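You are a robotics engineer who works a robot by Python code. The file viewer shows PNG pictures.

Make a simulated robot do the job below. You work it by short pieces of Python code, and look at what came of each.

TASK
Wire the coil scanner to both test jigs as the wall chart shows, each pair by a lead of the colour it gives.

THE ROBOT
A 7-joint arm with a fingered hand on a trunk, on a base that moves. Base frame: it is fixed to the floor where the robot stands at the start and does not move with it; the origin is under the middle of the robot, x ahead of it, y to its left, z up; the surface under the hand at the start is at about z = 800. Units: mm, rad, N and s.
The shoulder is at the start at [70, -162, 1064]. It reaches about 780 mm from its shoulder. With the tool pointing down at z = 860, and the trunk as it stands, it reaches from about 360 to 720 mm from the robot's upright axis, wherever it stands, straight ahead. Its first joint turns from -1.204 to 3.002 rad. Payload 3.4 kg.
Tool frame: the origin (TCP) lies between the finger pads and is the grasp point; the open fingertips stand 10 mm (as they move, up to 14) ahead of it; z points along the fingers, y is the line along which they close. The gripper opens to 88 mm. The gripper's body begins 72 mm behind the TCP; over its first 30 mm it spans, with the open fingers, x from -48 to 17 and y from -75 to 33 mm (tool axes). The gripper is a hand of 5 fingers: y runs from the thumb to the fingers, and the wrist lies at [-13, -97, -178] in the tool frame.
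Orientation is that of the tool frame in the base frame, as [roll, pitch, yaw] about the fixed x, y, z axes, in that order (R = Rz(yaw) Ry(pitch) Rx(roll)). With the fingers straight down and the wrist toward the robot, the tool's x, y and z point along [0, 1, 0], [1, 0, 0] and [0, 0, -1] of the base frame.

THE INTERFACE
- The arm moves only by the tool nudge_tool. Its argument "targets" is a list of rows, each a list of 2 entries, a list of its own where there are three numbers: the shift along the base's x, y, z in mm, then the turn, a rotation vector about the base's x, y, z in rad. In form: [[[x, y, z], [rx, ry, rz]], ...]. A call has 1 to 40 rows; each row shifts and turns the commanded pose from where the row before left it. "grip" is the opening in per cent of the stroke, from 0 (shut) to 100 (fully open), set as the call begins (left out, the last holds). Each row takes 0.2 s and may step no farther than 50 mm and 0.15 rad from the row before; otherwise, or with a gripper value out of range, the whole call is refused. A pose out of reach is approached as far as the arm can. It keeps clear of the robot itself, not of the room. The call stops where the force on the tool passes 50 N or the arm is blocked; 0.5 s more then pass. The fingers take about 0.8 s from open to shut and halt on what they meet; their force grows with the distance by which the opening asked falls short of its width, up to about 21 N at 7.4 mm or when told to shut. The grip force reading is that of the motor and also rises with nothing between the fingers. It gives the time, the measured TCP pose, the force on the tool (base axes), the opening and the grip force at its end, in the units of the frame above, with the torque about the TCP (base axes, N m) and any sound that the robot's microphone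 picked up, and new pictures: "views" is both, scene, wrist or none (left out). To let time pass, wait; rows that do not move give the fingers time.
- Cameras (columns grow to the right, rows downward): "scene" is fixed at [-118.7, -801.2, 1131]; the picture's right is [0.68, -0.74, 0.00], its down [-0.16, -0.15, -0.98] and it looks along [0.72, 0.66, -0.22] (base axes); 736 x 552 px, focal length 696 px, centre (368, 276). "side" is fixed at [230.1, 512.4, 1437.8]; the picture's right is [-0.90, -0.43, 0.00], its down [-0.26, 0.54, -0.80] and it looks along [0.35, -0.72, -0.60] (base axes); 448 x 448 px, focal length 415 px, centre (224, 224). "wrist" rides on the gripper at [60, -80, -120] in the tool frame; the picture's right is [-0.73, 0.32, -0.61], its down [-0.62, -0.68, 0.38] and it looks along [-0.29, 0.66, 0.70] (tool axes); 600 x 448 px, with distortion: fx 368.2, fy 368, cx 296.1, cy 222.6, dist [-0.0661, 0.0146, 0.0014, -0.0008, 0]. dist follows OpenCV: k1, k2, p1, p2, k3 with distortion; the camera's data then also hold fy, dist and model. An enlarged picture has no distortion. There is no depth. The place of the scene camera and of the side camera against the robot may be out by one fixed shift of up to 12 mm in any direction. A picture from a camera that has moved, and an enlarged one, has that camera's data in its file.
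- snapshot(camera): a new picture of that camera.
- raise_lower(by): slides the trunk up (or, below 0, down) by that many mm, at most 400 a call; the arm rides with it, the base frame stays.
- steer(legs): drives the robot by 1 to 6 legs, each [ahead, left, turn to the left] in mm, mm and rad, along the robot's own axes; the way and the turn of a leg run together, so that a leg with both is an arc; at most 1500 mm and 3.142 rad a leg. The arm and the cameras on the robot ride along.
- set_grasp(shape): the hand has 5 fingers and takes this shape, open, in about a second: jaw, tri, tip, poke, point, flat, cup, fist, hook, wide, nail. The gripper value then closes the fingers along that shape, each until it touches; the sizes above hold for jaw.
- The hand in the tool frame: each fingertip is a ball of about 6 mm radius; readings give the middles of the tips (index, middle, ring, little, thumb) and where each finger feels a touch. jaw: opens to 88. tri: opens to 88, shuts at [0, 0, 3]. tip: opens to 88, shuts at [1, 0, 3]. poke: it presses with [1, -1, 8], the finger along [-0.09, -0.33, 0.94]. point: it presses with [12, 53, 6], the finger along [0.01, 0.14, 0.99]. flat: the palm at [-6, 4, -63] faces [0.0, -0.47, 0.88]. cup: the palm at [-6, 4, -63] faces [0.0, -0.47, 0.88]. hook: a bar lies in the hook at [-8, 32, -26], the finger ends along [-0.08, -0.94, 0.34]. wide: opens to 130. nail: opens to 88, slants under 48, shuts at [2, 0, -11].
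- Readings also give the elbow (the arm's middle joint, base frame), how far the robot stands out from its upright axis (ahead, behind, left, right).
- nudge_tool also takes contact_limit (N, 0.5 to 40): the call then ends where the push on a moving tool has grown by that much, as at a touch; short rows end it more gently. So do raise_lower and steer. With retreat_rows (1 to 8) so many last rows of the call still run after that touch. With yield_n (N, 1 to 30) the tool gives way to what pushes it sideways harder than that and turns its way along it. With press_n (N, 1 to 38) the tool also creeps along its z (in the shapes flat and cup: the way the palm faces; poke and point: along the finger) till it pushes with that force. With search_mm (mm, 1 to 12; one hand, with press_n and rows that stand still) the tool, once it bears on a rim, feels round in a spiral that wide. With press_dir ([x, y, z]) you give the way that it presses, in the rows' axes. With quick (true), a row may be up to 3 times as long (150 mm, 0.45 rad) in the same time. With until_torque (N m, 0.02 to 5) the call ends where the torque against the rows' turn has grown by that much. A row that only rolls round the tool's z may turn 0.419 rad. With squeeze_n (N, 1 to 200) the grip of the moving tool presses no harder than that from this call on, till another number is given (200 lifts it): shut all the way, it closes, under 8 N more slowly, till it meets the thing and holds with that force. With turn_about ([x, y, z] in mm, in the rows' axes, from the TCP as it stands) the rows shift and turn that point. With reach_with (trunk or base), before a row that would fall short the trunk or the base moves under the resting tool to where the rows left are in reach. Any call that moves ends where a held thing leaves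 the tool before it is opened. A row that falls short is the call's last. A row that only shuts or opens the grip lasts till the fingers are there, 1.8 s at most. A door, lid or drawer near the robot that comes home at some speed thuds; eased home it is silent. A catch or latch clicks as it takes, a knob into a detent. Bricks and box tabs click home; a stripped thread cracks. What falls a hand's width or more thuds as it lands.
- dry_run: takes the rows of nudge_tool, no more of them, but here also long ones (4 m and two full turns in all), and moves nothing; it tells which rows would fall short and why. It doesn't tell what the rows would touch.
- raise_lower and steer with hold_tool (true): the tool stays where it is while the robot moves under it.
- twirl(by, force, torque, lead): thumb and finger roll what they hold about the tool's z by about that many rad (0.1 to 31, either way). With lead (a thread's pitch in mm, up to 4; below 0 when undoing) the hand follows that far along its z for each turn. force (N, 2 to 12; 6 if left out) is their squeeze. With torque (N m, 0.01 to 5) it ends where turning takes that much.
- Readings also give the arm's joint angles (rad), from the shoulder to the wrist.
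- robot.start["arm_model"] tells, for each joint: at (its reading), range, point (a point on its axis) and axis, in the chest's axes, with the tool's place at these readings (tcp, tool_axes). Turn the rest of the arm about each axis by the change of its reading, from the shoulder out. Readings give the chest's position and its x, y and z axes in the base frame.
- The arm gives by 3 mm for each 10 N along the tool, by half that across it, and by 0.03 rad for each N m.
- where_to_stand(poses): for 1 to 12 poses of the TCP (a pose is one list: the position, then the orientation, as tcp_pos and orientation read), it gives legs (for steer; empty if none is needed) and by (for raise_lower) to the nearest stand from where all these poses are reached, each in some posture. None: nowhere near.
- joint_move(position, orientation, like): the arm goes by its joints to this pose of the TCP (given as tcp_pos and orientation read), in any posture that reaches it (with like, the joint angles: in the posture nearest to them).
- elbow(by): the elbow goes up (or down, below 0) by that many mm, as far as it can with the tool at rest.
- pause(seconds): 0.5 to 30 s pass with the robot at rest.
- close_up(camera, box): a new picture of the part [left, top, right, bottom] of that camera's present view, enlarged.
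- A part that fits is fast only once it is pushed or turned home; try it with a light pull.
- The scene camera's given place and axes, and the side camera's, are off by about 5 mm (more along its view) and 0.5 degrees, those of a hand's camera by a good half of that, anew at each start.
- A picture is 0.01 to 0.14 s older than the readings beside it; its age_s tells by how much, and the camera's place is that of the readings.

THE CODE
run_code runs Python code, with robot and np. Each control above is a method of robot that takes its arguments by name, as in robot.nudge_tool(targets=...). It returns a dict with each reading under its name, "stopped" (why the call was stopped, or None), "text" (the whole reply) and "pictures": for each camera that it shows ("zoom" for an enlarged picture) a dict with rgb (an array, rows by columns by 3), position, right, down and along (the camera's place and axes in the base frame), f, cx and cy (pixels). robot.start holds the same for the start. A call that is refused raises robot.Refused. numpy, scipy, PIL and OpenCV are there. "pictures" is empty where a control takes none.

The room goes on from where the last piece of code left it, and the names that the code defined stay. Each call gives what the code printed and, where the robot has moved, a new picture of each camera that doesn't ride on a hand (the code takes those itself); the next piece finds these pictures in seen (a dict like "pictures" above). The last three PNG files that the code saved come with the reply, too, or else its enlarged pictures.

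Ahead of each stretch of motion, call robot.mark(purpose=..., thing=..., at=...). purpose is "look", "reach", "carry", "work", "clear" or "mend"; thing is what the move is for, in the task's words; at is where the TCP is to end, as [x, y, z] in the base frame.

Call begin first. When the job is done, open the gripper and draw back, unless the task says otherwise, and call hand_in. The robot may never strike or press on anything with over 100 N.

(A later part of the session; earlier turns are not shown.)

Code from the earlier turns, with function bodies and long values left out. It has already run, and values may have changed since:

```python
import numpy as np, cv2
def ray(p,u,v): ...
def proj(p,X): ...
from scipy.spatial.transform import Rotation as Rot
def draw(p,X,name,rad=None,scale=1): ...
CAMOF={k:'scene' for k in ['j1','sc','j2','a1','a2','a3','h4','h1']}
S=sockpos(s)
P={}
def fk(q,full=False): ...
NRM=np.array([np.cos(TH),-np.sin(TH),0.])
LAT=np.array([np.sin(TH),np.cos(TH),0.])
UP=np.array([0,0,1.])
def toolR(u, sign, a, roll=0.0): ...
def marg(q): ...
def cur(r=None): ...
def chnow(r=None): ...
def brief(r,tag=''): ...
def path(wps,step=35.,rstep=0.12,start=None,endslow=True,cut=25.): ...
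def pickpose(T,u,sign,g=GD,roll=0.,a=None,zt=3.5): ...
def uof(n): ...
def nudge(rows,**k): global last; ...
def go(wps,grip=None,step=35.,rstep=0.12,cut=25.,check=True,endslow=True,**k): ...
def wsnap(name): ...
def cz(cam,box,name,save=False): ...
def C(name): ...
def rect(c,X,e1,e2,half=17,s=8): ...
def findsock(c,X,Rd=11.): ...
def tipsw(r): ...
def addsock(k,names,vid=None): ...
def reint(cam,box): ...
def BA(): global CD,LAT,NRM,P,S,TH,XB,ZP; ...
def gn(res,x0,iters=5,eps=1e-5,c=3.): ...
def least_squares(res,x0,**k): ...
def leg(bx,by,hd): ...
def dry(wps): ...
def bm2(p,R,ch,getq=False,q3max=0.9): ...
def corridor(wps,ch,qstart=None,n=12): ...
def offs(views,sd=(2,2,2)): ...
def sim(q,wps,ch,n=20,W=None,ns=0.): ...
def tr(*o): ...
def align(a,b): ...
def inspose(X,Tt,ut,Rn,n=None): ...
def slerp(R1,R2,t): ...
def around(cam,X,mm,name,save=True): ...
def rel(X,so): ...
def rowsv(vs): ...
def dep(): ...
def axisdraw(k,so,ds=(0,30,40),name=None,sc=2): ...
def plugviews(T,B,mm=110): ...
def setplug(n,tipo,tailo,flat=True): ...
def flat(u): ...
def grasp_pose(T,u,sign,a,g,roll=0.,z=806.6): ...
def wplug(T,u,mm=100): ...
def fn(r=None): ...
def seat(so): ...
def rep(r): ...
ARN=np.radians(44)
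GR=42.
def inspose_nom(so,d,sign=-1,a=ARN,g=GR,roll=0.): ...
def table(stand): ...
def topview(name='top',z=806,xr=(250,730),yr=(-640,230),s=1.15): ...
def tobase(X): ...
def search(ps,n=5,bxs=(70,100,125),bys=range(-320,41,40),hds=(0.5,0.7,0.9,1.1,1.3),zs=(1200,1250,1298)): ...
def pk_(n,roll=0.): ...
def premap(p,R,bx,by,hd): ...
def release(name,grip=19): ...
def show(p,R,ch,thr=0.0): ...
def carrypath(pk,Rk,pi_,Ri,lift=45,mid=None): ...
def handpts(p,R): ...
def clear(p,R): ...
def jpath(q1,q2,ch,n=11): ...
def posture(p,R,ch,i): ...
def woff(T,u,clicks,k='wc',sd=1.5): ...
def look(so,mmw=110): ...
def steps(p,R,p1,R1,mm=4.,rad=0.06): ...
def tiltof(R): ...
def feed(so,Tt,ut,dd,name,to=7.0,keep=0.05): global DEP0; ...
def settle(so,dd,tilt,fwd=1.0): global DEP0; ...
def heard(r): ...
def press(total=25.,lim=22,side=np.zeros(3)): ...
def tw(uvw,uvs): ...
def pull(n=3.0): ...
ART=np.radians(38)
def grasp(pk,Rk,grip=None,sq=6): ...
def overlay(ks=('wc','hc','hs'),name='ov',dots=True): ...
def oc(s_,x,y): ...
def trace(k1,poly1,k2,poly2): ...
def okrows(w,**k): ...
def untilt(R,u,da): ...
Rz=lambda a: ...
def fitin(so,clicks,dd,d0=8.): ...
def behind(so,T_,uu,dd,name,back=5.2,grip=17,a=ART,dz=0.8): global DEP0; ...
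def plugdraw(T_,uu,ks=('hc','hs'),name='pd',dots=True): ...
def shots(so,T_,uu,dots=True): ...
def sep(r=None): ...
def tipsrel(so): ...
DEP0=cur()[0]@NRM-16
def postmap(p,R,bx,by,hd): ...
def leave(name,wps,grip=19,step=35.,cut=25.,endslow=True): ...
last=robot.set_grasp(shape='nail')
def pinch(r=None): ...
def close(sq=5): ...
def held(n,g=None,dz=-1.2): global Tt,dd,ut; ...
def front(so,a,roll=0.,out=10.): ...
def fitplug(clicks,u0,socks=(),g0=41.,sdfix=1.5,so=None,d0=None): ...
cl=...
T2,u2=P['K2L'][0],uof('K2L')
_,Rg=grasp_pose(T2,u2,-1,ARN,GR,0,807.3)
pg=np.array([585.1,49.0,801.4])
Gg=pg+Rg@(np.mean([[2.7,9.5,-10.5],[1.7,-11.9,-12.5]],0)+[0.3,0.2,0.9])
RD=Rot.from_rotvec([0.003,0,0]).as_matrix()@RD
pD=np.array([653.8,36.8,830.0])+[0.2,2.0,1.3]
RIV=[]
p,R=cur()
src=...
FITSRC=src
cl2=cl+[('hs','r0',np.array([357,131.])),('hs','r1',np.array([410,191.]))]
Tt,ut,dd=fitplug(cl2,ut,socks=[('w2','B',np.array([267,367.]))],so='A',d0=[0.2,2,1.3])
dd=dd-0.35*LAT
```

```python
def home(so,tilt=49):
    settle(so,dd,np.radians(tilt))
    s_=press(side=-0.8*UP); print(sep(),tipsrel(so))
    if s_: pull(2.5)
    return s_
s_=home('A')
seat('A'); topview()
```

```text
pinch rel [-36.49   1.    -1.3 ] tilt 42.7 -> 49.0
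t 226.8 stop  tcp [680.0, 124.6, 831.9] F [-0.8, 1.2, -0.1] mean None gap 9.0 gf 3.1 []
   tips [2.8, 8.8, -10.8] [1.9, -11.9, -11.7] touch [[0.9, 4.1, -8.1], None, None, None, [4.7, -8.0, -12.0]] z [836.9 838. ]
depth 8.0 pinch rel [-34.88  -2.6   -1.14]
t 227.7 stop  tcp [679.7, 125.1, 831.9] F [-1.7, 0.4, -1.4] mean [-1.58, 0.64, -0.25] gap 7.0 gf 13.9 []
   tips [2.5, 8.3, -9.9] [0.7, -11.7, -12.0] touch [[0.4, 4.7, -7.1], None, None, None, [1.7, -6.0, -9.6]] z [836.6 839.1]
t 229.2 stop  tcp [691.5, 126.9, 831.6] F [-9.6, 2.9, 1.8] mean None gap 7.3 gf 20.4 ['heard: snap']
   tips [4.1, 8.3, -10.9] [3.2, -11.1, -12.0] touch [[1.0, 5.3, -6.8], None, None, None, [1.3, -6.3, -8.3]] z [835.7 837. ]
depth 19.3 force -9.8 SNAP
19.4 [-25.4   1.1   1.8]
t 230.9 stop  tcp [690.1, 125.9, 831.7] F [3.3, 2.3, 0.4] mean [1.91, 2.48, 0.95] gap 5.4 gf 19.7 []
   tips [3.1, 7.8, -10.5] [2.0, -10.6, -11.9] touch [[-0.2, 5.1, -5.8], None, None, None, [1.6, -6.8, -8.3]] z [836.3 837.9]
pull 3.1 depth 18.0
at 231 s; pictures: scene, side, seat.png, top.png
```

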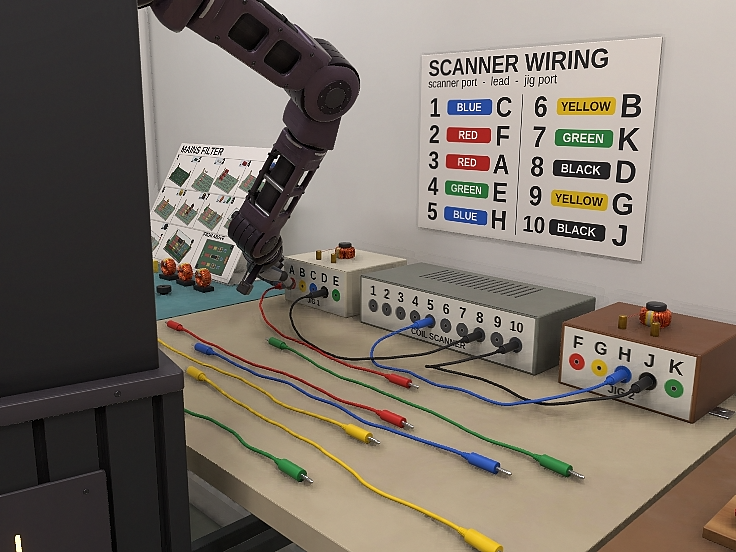

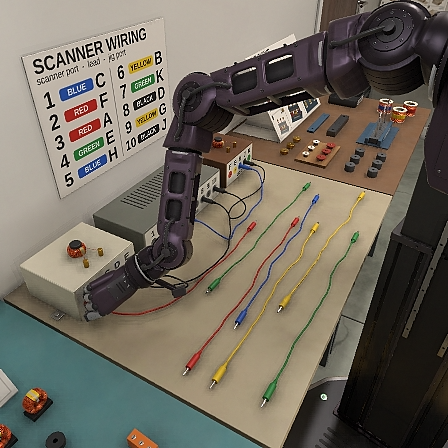

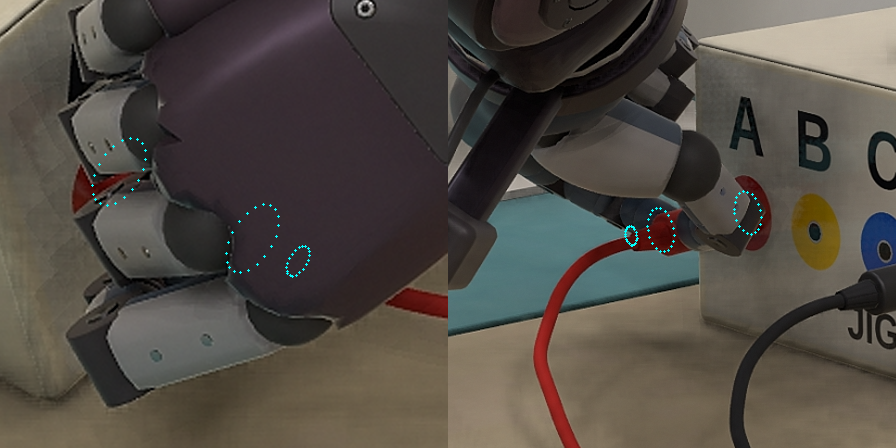

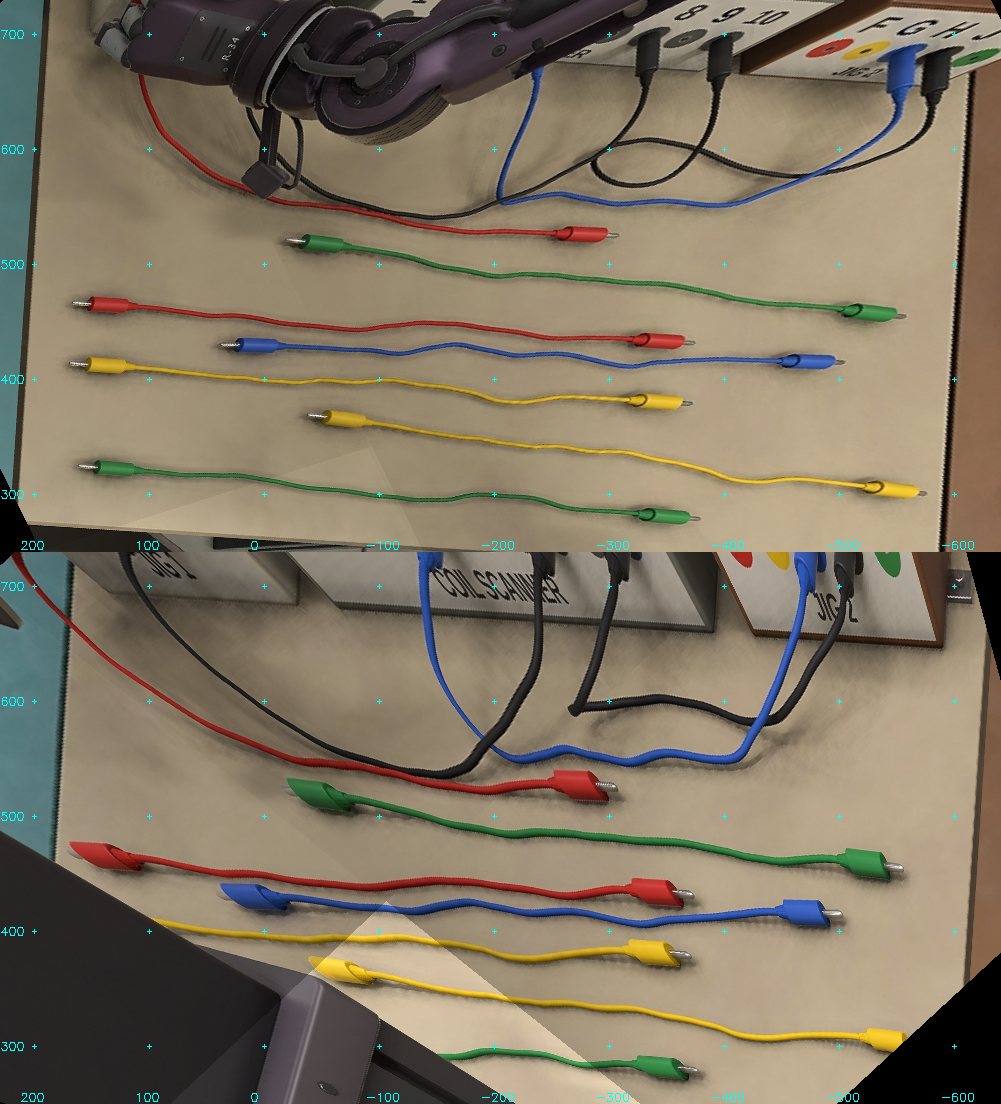

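```python
plugviews(np.array([525,-309,806.4]),np.array([527,-252.5,806.4]),mm=110)
```

```text
hc [[485.0, 318.0], [265.0, 242.0]]
hs [[255.0, 187.0], [194.0, 263.0]]
at 231 s; pictures: hc.png, hs.png
```

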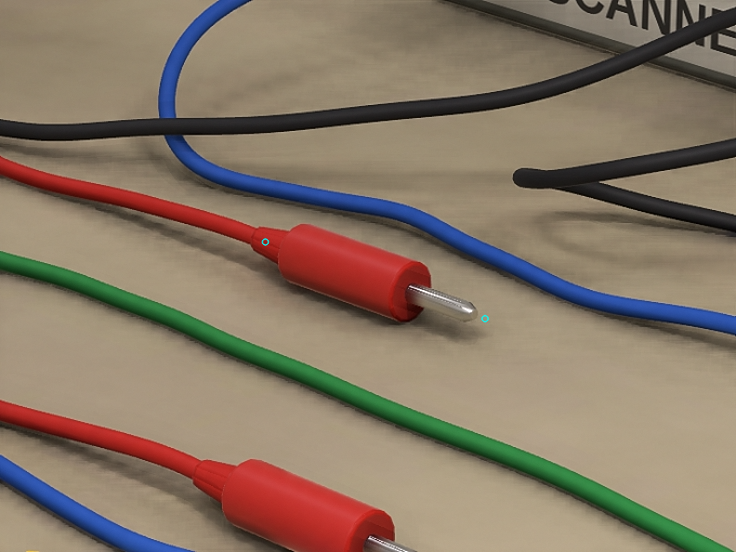

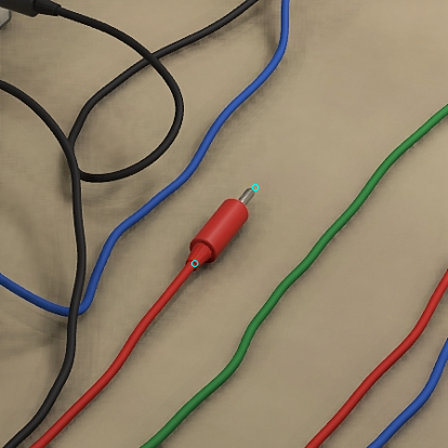

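```python
T,u=setplug('R1R',[('hc',(477,313)),('hs',(253,189))],[('hc',(255,239)),('hs',(192,265))]); u=flat(u); print(u)
pk,Rk=grasp_pose(T,u,-1,ARN,GR,0,807.3); print(pk,pk+Rk@[60,-80,-120])
p,R=cur()
w=[(p-NRM*8+UP*16,R),(p-NRM*55+UP*42-LAT*25,slerp(R,Rk,0.08)),(pk+[14,70,62],slerp(R,untilt(Rk,u,0.15),0.85)),(pk+[0,4,34],untilt(Rk,u,0.06)),(pk+[0,0,16],Rk)]
qs=sim(last['joint angles'],w+[(pk,Rk)],chnow()); print(okrows(w),okrows(w+[(pk,Rk)]),qs[::20].round(2),marg(qs).min().round(2),[round(clear(*x_)) for x_ in path(w)[1]])
```

```text
R1R [ 525.  -307.   806.8] [0.1 0.1] [ 526.9 -250.3  806.7] [0.3 0.3] len 56.8
[-0.032 -0.999  0.   ]
[ 526.792 -274.305  800.633] [ 450.932 -145.261  845.274]
True True [[ 0.67  1.18 -1.69  1.45 -0.39 -0.88  1.33]
 [ 0.69  1.21 -1.69  1.53 -0.36 -0.9   1.28]
 [ 0.69  1.26 -1.68  1.81 -0.24 -1.2   1.23]
 [ 0.24  1.43 -1.73  2.15  0.23 -1.62  2.35]
 [ 0.16  1.38 -1.76  1.99  0.39 -1.47  2.5 ]
 [ 0.17  1.3  -1.76  1.9   0.44 -1.47  2.45]
 [ 0.16  1.26 -1.76  1.83  0.45 -1.45  2.44]] -0.29 [14, 31, 60, 71, 72, 71, 70, 69, 68, 67, 66, 65, 62, 50, 40, 27, 18]
at 231 s; pictures: scene, side
```

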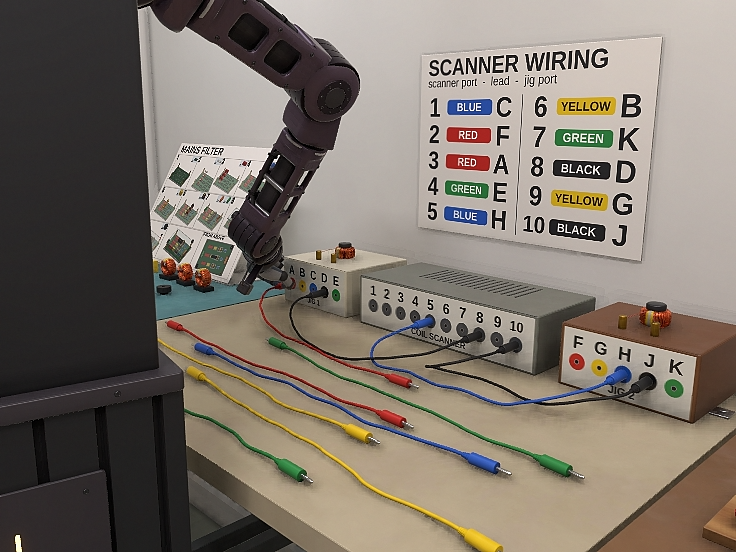

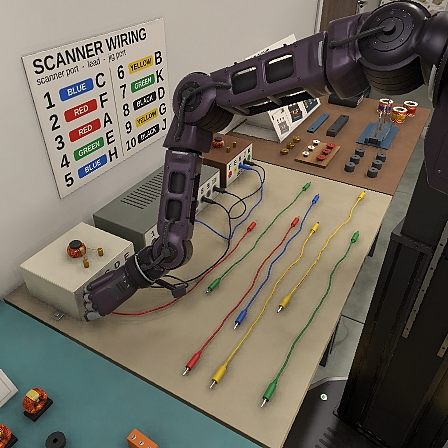

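```python
release('red lead plug in jig 1 socket A',grip=22)
p,R=cur(); w[0]=(p-NRM*8+UP*16,R)
robot.mark(purpose='reach',thing='red lead, right plug',at=pk.round(1).tolist())
r=go(w,step=40); rep(r); print(r['joint angles'])
seat('A'); wplug(T,u)
p,R=cur(); G=p+R@pinch(); around('scene',G-[0,0,8],130,'hc',False); draw(C('hc'),list(tipsw(last)[[0,4]])+[T,T-56.5*u],'hc')
```

```text
t 232.3 stop  tcp [688.6, 124.3, 831.1] F [-0.4, -0.7, 0.3] mean [1.11, 0.48, 0.48] gap 20.6 gf 0.0 []
   tips [2.1, 16.5, -10.7] [1.6, -17.1, -12.0] touch None z [836.6 837.6]
go 17 rows; err [-0.9  1.5 -0.6] [-0.001  0.004 -0.006]  t 237.7 stop None tcp [525.9, -272.8, 816.0] F [-0.5, -0.9, 0.2] gap 20.6 gf 0.1
t 237.7 stop  tcp [525.9, -272.8, 816.0] F [-0.5, -0.9, 0.2] mean None gap 20.6 gf 0.1 []
   tips [2.1, 16.5, -10.7] [1.6, -17.1, -12.0] touch None z [822.2 823.6]
[-0.773, 0.072, 0.559, 1.901, -0.536, -1.393, 0.806]
[[324.0, 308.0], [312.0, 261.0], [285.0, 156.0], [274.0, 113.0]]
at 238 s; pictures: scene, side, seat.png, wc.png, hc.png
```

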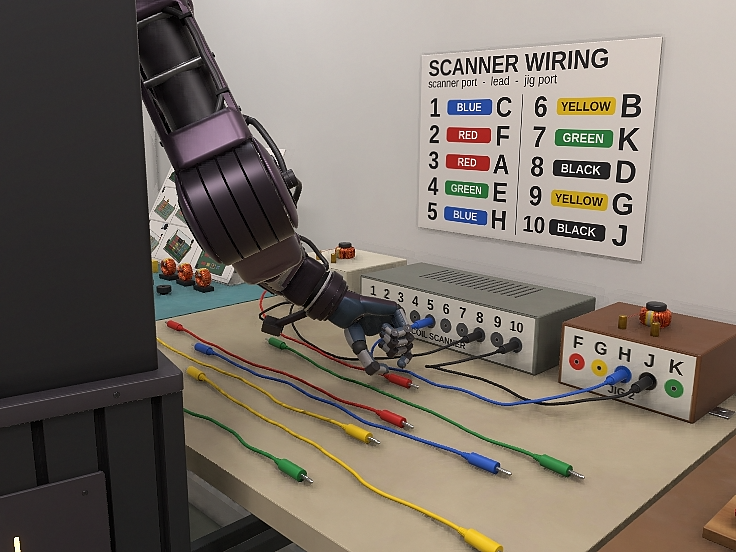

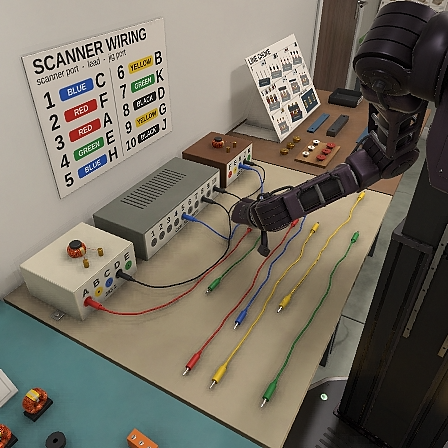

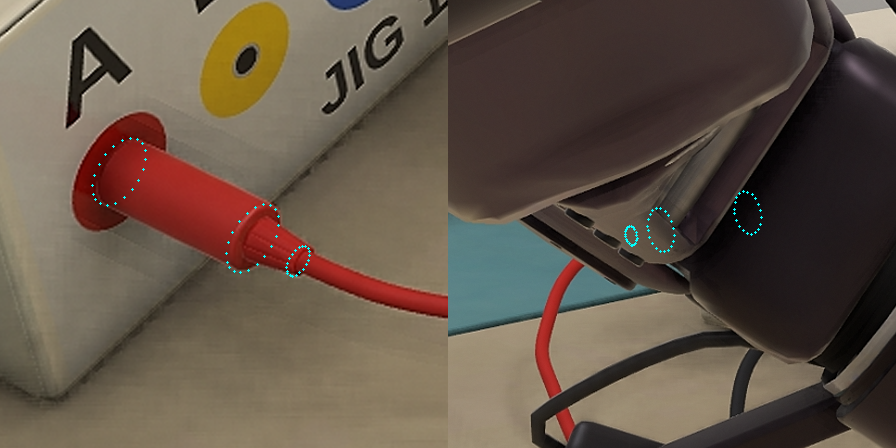

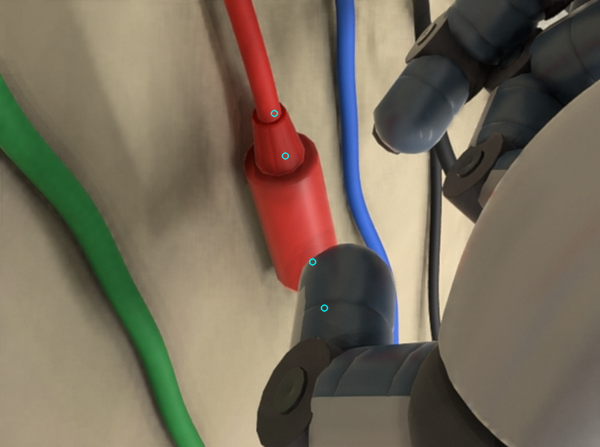

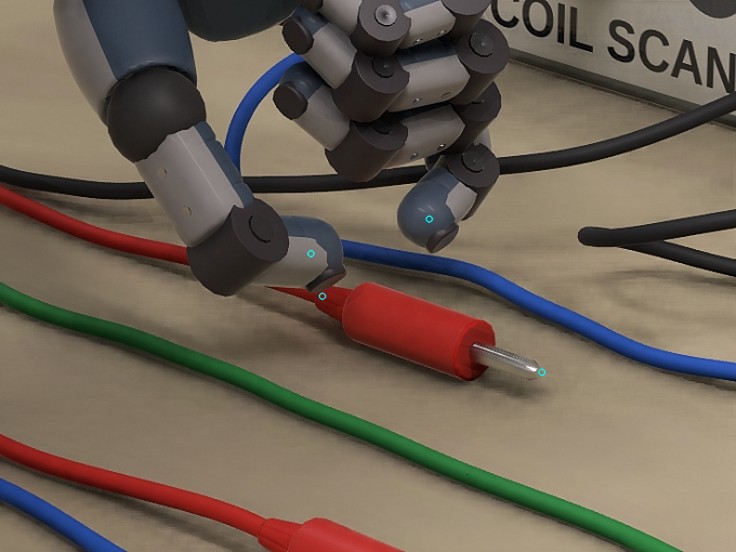

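```python
print(last['elbow'],last['chest position'])
def elb(qs,ch): return np.array([ch[1]@fk(q_,True)[2][3]+ch[0] for q_ in qs])
p,R=cur(); p3,R3=inspose_nom('3',-10); p4,R4_=inspose_nom('3',22,a=np.radians(49))
w=[(pk,Rk),(pk+[0,0,14],Rk),(pk+[4,15,48],slerp(Rk,R3,0.25)),(p3-NRM*40+UP*14,slerp(Rk,R3,0.9)),(p3,R3),(p4,R4_)]
qs=sim(last['joint angles'],w,chnow()); print(okrows(w)); print(np.c_[qs[::20].round(2),elb(qs[::20],chnow()).round(0)])
show(p3,R3,chnow())
```

```text
[253.3, -313.5, 1057.3] [95.8, -141.4, 1293.9]
True
[[  -0.77    0.07    0.56    1.9    -0.54   -1.39    0.81  253.   -316.   1057.  ]
 [  -0.75    0.08    0.55    1.83   -0.55   -1.35    0.84  255.   -311.   1053.  ]
 [  -0.77    0.07    0.56    1.89   -0.53   -1.38    0.81  254.   -316.   1057.  ]
 [  -1.      0.11    0.47    2.07   -0.56   -1.15    0.75  250.   -363.   1107.  ]
 [  -1.1     0.5     0.39    1.88   -0.73   -0.39    0.73  361.   -375.   1150.  ]
 [  -1.01    0.5     0.5     1.65   -0.84   -0.05    0.74  369.   -362.   1133.  ]
 [  -0.9     0.45    0.59    1.54   -0.91    0.05    0.67  361.   -346.   1107.  ]]
   24 [-0.16  1.44 -1.53  1.65 -0.98 -1.18  2.  ] 0.23 [ 558. -205. 1225.]
   27 [-1.01  1.34 -0.5   1.65 -1.09 -1.    1.88] 0.14 [ 540. -251. 1227.]
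   39 [-1.09  0.65  0.37  1.65 -1.34 -0.22  1.4 ] 0.06 [ 404. -361. 1160.]
   42 [-1.    0.49  0.52  1.65 -0.47 -0.04  0.36] 0.15 [ 365. -361. 1130.]
   45 [-0.9   0.34  0.67  1.65  1.33 -0.19 -1.6 ] 0.26 [ 329. -349. 1098.]
   48 [-0.77  0.21  0.83  1.65  1.33 -0.39 -1.77] 0.38 [ 300. -325. 1067.]
   51 [-0.63  0.1   1.    1.65  1.27 -0.59 -1.89] 0.5 [ 278. -292. 1038.]
   54 [-0.47  0.02  1.18  1.65  1.19 -0.78 -2.  ] 0.42 [ 265. -250. 1014.]
   57 [-0.3  -0.03  1.38  1.65  1.1  -0.97 -2.11] 0.37 [ 263. -205.  997.]
   60 [-0.13 -0.05  1.58  1.65  1.   -1.15 -2.22] 0.26 [ 271. -157.  987.]
   63 [ 0.05 -0.03  1.78  1.65  0.88 -1.32 -2.35] 0.09 [ 289. -111.  985.]
at 238 s; pictures: scene, side
```

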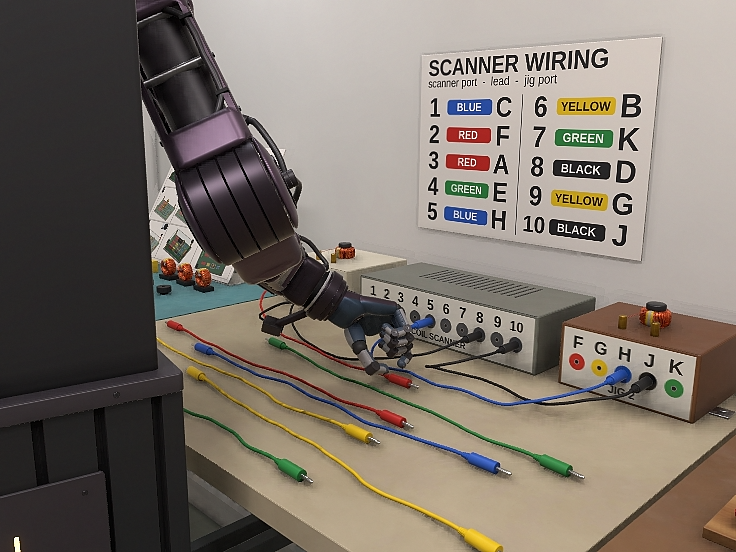

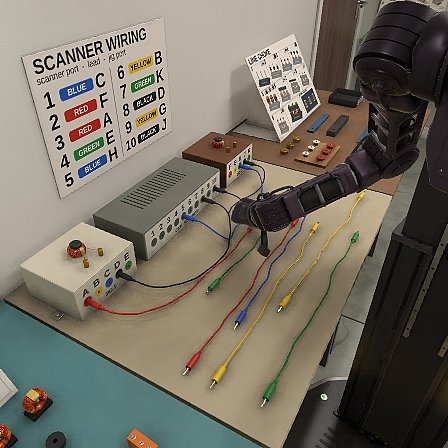

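```python
ok=grasp(pk+[0,0,-0.5],Rk,sq=6)
if ok:
    u=held('R1R'); Tt=Tt+np.array([0.72,0,0.69])*2.0; dd=np.array([0.,1.0,1.0]); p,R=cur(); pi_,Ri=front('3',ARN,out=11)
    w=[(p+[0,0,14],R),(p+[0,15,48],slerp(R,Ri,0.22)),(pi_-NRM*45+UP*20-LAT*20,slerp(R,Ri,0.85)),(pi_-NRM*12+UP*2,Ri),(pi_,Ri)]
    print(okrows(w),[round(clear(*x_)) for x_ in w])
    robot.mark(purpose='carry',thing='red lead plug to scanner port 3',at=pi_.round(1).tolist())
    r=go(w,step=26,rstep=0.12,cut=18); rep(r); print(r['joint angles'])
    look('3'); overlay()
```

```text
go 4 rows; err [0.5 0.6 1.1] [-0.001  0.006  0.005]  t 238.8 stop None tcp [527.3, -273.7, 803.7] F [0.6, -0.6, -0.2] gap 20.6 gf 0.1
t 239.8 stop  tcp [528.0, -273.6, 800.8] F [0.8, -0.1, 4.7] mean [0.63, -0.73, 2.8] gap 20.5 gf 0.0 []
   tips [2.1, 16.5, -10.7] [1.6, -17.1, -12.0] touch [[5.0, 13.0, -3.7], None, None, None, [7.0, -12.7, -5.0]] z [807.  808.3]
t 241.0 stop  tcp [528.4, -273.6, 801.2] F [1.3, -0.5, 2.4] mean [1.61, -0.38, 3.93] gap 10.1 gf 6.6 []
   tips [2.5, 9.0, -11.4] [2.4, -13.2, -12.4] touch [[4.8, 5.2, -6.3], None, None, None, [3.2, -8.0, -10.1]] z [807.7 808.5]
grasp ok True sep 22.2
g 43.1 [-28.3  -2.2  18.9] [-0.72  -0.006  0.694]
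True [17, 51, 53, 35, 33]
go 17 rows; err [-1.9 -0.5 -1.7] [ 0.005 -0.003 -0.   ]  t 244.9 stop None tcp [639.7, -140.3, 829.6] F [-0.1, -0.6, 0.4] gap 8.3 gf 3.2
t 244.9 stop  tcp [639.7, -140.3, 829.6] F [-0.1, -0.6, 0.4] mean None gap 8.3 gf 3.2 []
   tips [3.3, 8.3, -10.9] [2.4, -13.2, -12.4] touch [[2.6, 3.8, -11.0], None, None, None, [2.8, -7.6, -11.0]] z [835.2 836.8]
[-1.011, 0.48, 0.51, 1.662, -0.848, -0.038, 0.733]
wc pred tip/front/rear/tail [[288.0, 249.0], [281.0, 204.0], [264.0, 99.0], [257.0, 58.0]] socket [[307.0, 276.0]]
hc pred tip/front/rear/tail [[401.0, 283.0], [353.0, 296.0], [260.0, 322.0], [228.0, 331.0]] socket [[434.0, 261.0]]
hs pred tip/front/rear/tail [[210.0, 226.0], [246.0, 239.0], [316.0, 265.0], [339.0, 274.0]] socket [[179.0, 212.0]]
wc tip/front/rear/tail in overlay [[234, 306], [225, 253], [206, 131], [198, 78]]
hc tip/front/rear/tail in overlay [[771, 189], [700, 209], [564, 247], [515, 260]]
hs tip/front/rear/tail in overlay [[984, 177], [1058, 204], [1199, 257], [1249, 276]]
at 245 s; pictures: scene, side, hc.png, hs.png, ov.png
```

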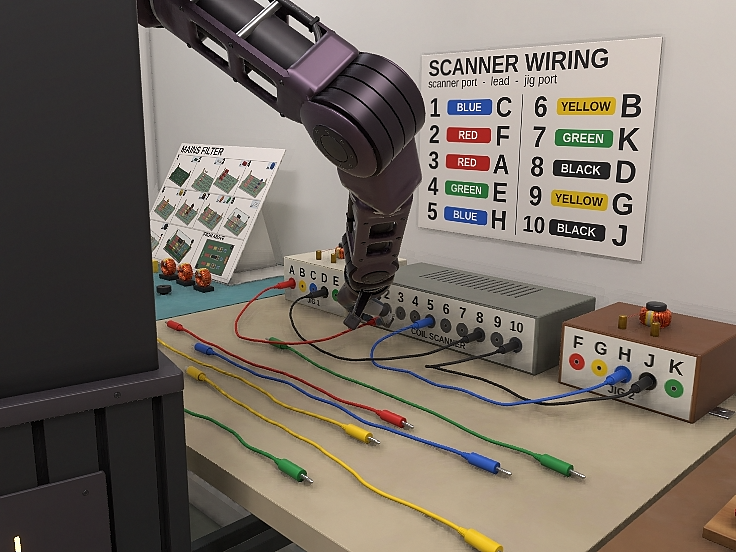

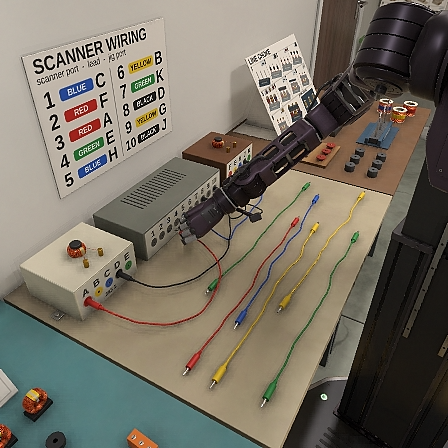

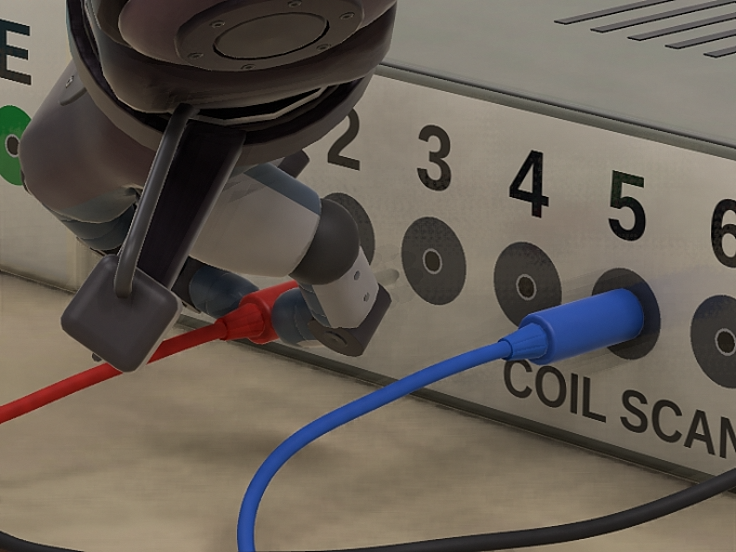

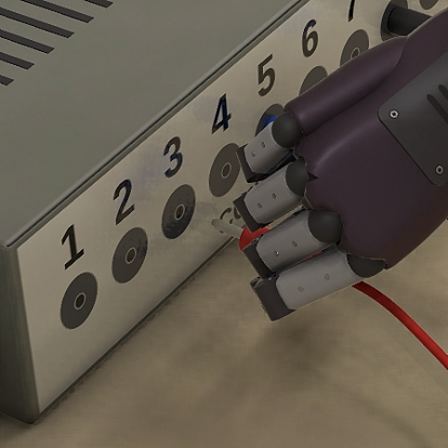

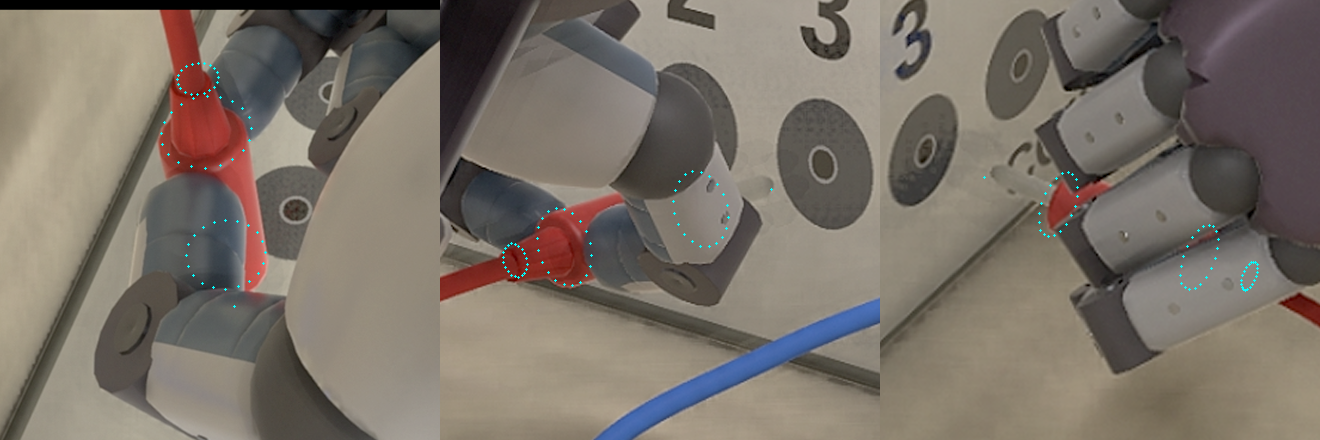

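```python
cl=[oc(56.5,190,82),oc(46,204,142),oc('e',261,245),oc(0,773,184),oc(56.5,513,263),oc(46,560,250),oc(0,990,172),('hs','r0',np.array([394,114.])),('hs','r1',np.array([439,170.]))]
Tt,ut,dd=fitplug(cl,ut,socks=[('wc','2',oc(0,295,210)[2])],so='3'); overlay()
```

```text
tip [-27.7  -4.3  19.7] axis [-0.739 -0.03   0.673] g 43.4 pinch off axis [0.  0.8 1.7] off [-0.3  2.4  0.9] res [ 0.8  0.8 -1.4 -2.5 -0.7  0.   0.3  0.4 -0.8  0.2  0.6 -0.7 -0.9 -0.4  0.6  1.6  1.2  1.5 -0.5 -0.8]
tip rel. hole (in, left, up) [-13.06  -1.4   -0.66] sd [0.39 0.41 0.3 ] axis left/up -0.024 0.031 sd [0.007 0.01 ]
wc tip/front/rear/tail in overlay [[236, 307], [226, 254], [203, 130], [193, 78]]
hc tip/front/rear/tail in overlay [[772, 187], [701, 208], [563, 249], [514, 264]]
hs tip/front/rear/tail in overlay [[985, 171], [1058, 202], [1199, 262], [1249, 283]]
at 245 s; pictures: ov.png
```

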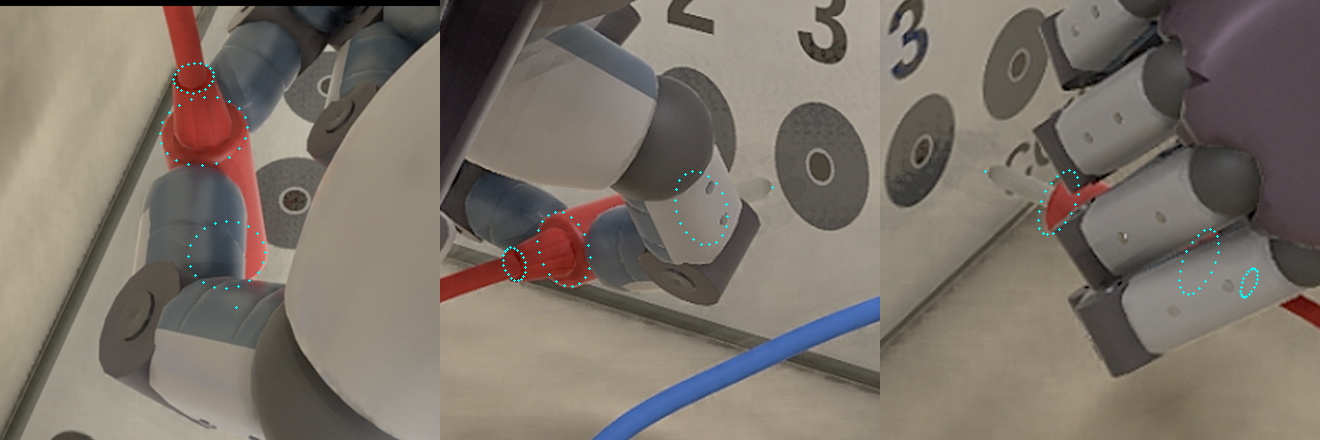

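```python
d=feed('3',Tt,ut,dd,'red lead plug into scanner port 3',to=7.5)
look('3'); overlay()
```

```text
t 247.2 stop  tcp [660.9, -141.2, 830.2] F [-1.6, 0.8, 1.2] mean None gap 8.4 gf 2.9 []
   tips [3.3, 8.3, -10.9] [2.4, -13.2, -12.4] touch [[2.3, 3.8, -8.5], None, None, None, [2.7, -8.3, -11.0]] z [835.8 837.3]
depth 8.2
wc pred tip/front/rear/tail [[304.0, 316.0], [295.0, 274.0], [276.0, 175.0], [268.0, 136.0]] socket [[309.0, 285.0]]
hc pred tip/front/rear/tail [[466.0, 260.0], [420.0, 275.0], [329.0, 304.0], [298.0, 313.0]] socket [[434.0, 261.0]]
hs pred tip/front/rear/tail [[164.0, 203.0], [199.0, 217.0], [268.0, 245.0], [291.0, 254.0]] socket [[179.0, 212.0]]
wc tip/front/rear/tail in overlay [[237, 308], [227, 254], [202, 130], [192, 78]]
hc tip/front/rear/tail in overlay [[771, 185], [700, 207], [564, 250], [515, 265]]
hs tip/front/rear/tail in overlay [[984, 174], [1058, 203], [1199, 260], [1249, 280]]
at 247 s; pictures: scene, side, hc.png, hs.png, ov.png
```

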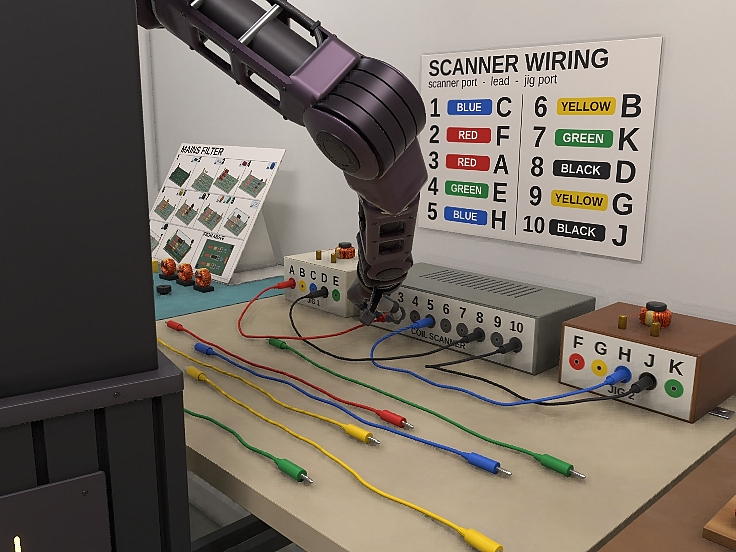

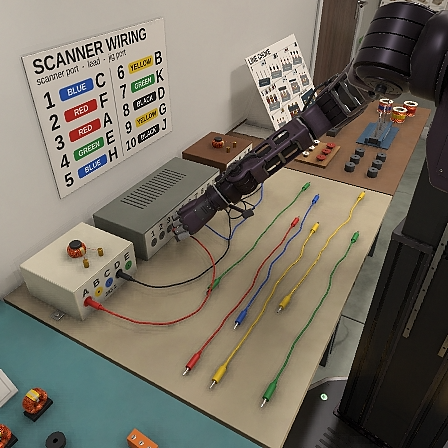

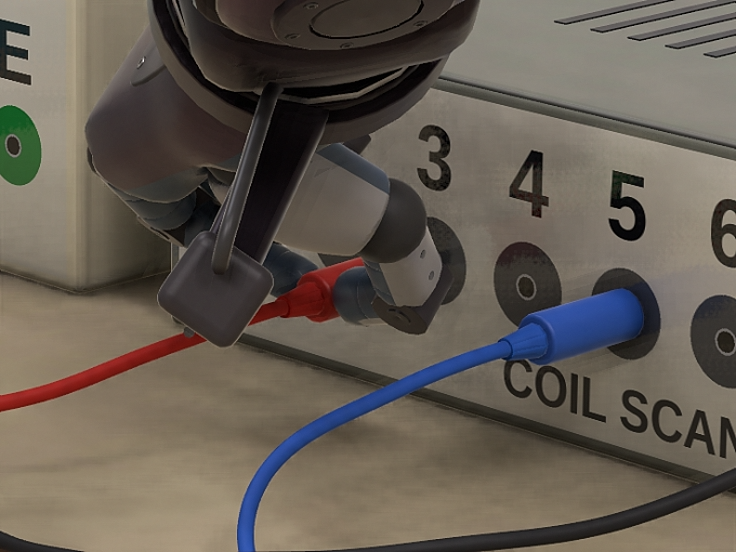

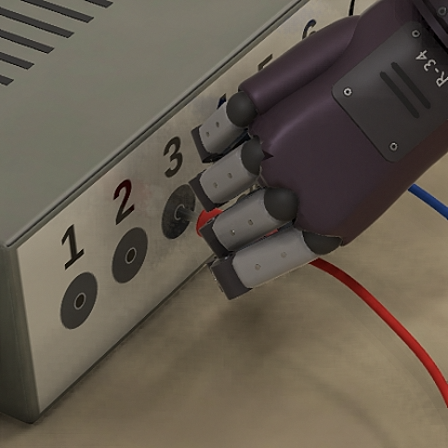

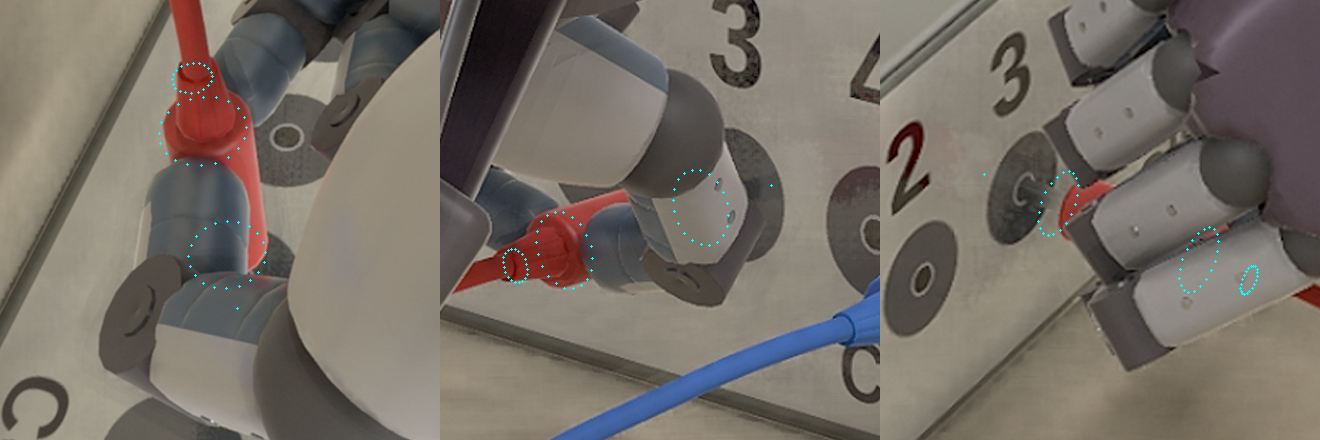

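```python
DEP0+=1.5
s_=home('3')
seat('3'); topview()
```

```text
pinch rel [-35.13  -0.1   -1.41] tilt 44.2 -> 49.0
t 248.3 stop  tcp [662.1, -140.5, 832.9] F [-3.2, 0.6, -0.2] mean None gap 8.1 gf 6.2 []
   tips [3.3, 8.3, -10.9] [2.4, -13.2, -12.4] touch [[1.0, 4.4, -7.9], None, None, None, [1.5, -7.7, -10.4]] z [837.6 839.3]
depth 7.6 pinch rel [-34.25   0.7    0.53]
t 249.2 stop  tcp [661.8, -142.1, 832.7] F [-2.7, 0.3, -0.3] mean [-2.54, -0.03, -0.37] gap 6.0 gf 19.7 []
   tips [2.9, 7.7, -9.8] [1.0, -11.8, -12.2] touch [[0.2, 4.7, -6.2], None, None, None, [-0.7, -7.9, -7.3]] z [837. 840.]
t 250.8 stop  tcp [675.0, -140.8, 832.5] F [-12.4, 1.3, 0.7] mean None gap 7.2 gf 20.3 ['heard: snap']
   tips [3.3, 6.2, -10.8] [4.0, -11.6, -11.7] touch [[0.9, 4.6, -8.6], None, None, None, [2.2, -8.0, -6.3]] z [837.1 837.3]
depth 20.5 force -12.5 SNAP
17.8 [-22.2   1.5   1.8]
t 253.2 stop  tcp [672.0, -142.3, 832.3] F [2.9, 0.0, 1.4] mean [1.12, 0.26, 0.45] gap 5.5 gf 18.2 []
   tips [5.0, 7.7, -9.5] [1.3, -11.4, -11.3] touch [[3.1, 3.8, -8.3], None, None, None, [0.1, -7.8, -7.1]] z [834.8 838.8]
pull 2.9 depth 17.6
at 253 s; pictures: scene, side, seat.png, top.png
```

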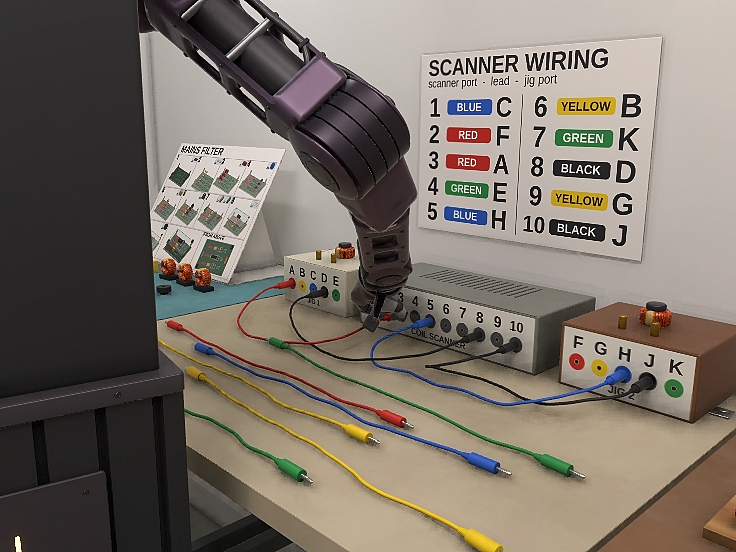

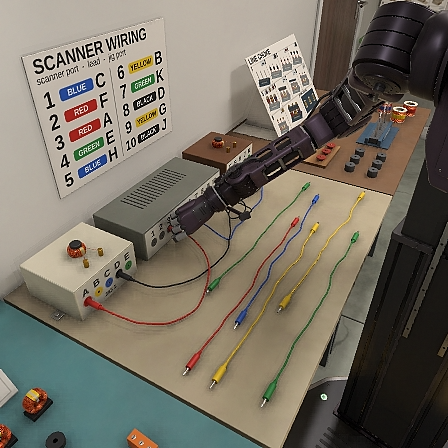

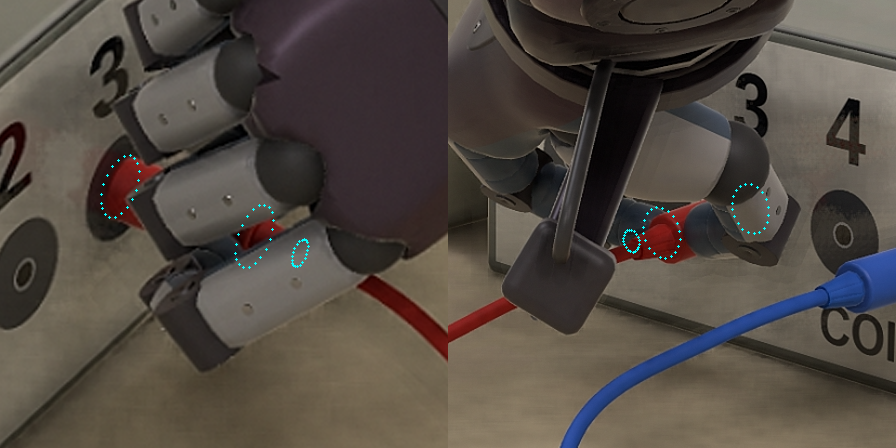

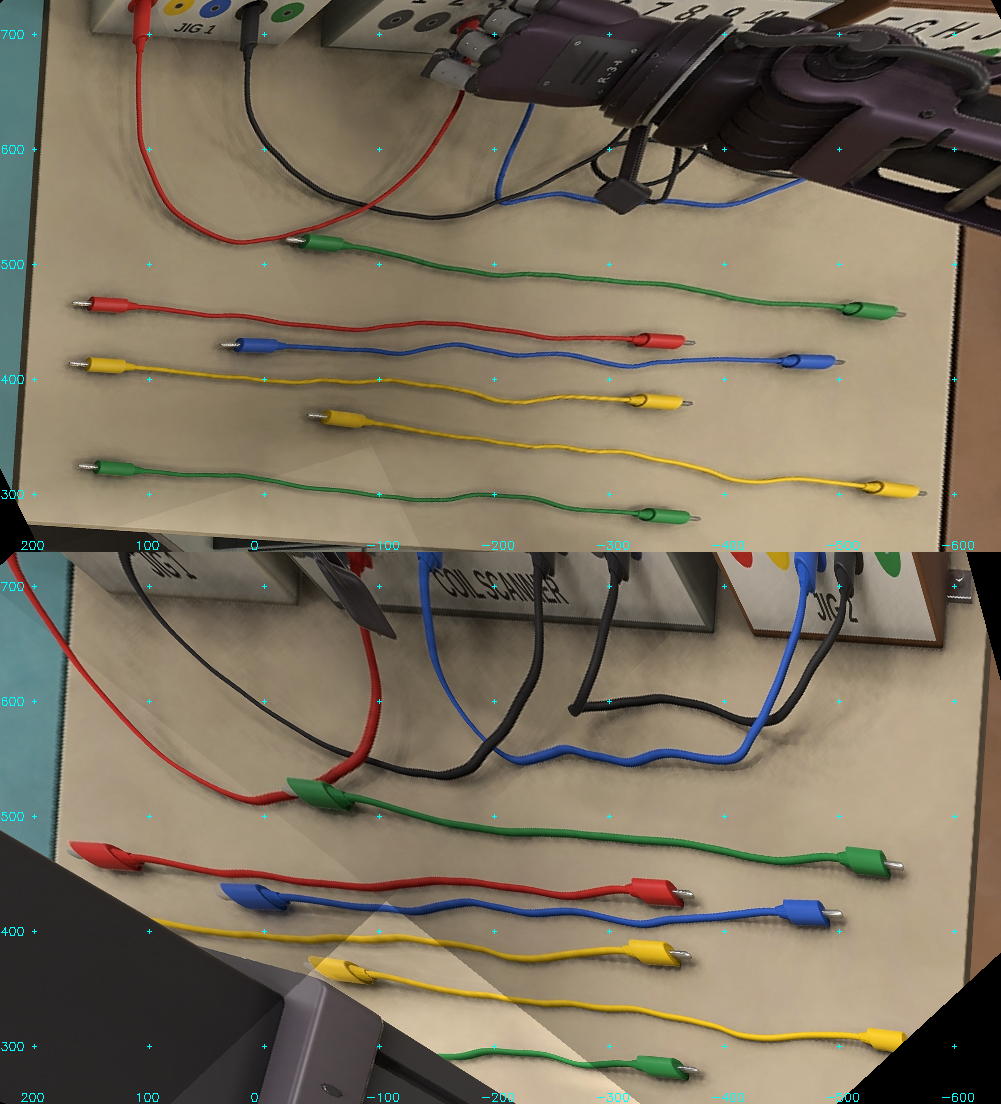

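```python
plugviews(*P['G1L'],mm=130)
```

```text
hc [[301.0, 250.0], [444.0, 309.0]]
hs [[181.0, 282.0], [274.0, 178.0]]
at 253 s; pictures: hc.png, hs.png
```

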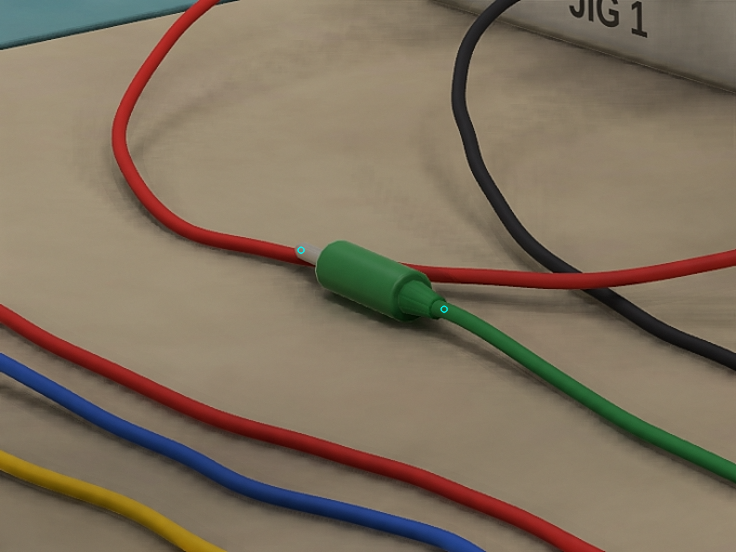

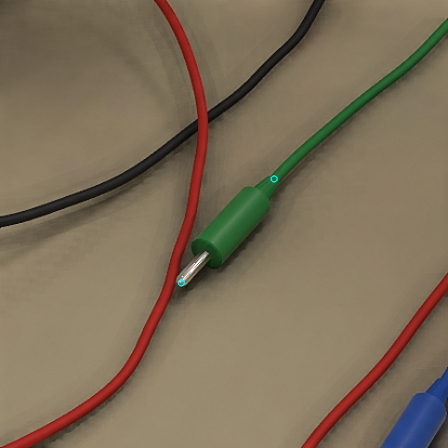

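```python
T,u=setplug('G1L',[('hc',(298,247)),('hs',(179,284))],[('hc',(439,308)),('hs',(275,178))]); u=flat(u); print(u)
X=trace('hs',[(172,285),(182,245),(192,205),(199,165),(203,120),(196,70),(178,25)],'hc',[(200,237),(290,254),(420,272),(500,277),(580,281),(660,272),(735,258)])
n_=np.cross(u,UP); print(np.c_[(T-X)@u,(X-T)@n_,X[:,2]].round(0))
for a_ in (ART,):
    NT=np.array([0.2,0.1,3.]); pk,Rk=grasp_pose(T,u,-1,a_,41,0,807.3); print(pk,pk+Rk@[60,-80,-120]); show(pk,Rk,chnow())
print(last['joint angles'])
```

```text
G1L [522.1 -17.8 806.8] [0.1 0.1] [515.6 -74.5 807. ] [0.3 0.3] len 57.1
[0.114 0.993 0.   ]
(172, 285) [525. -19. 804.] 0.0
(182, 245) [530. -36. 804.] 0.0
(192, 205) [536. -53. 805.] 0.0
(199, 165) [542. -70. 806.] 0.0
(203, 120) [550. -88. 808.] 0.0
(196, 70) [ 562. -106.  812.] 0.0
(178, 25) [ 572. -115.  817.] 4.2
[[  1.   3. 804.]
 [ 17.  10. 804.]
 [ 33.  18. 805.]
 [ 49.  26. 806.]
 [ 67.  36. 808.]
 [ 83.  50. 812.]
 [ 91.  60. 817.]]
[517.334 -60.191 809.787] [ 583.011 -189.676  867.409]
   21 [ 0.76  1.36 -2.4   1.39 -2.43 -0.94  2.19] 0.16 [ 570. -152. 1218.]
   24 [-0.04  1.41 -1.4   1.39 -2.74 -0.85  2.39] 0.12 [ 562. -193. 1216.]
   30 [-0.86  1.18 -0.18  1.39  2.83 -0.83  2.87] 0.03 [ 525. -262. 1191.]
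   39 [-0.77  0.72  0.39  1.39  1.99 -1.19 -2.94] 0.06 [ 440. -305. 1114.]
   42 [-0.69  0.58  0.55  1.39  1.79 -1.36 -2.88] 0.05 [ 411. -298. 1085.]
[-0.915, 0.442, 0.599, 1.557, -0.897, 0.075, 0.644]
at 253 s; pictures: none, as the robot has not moved
```

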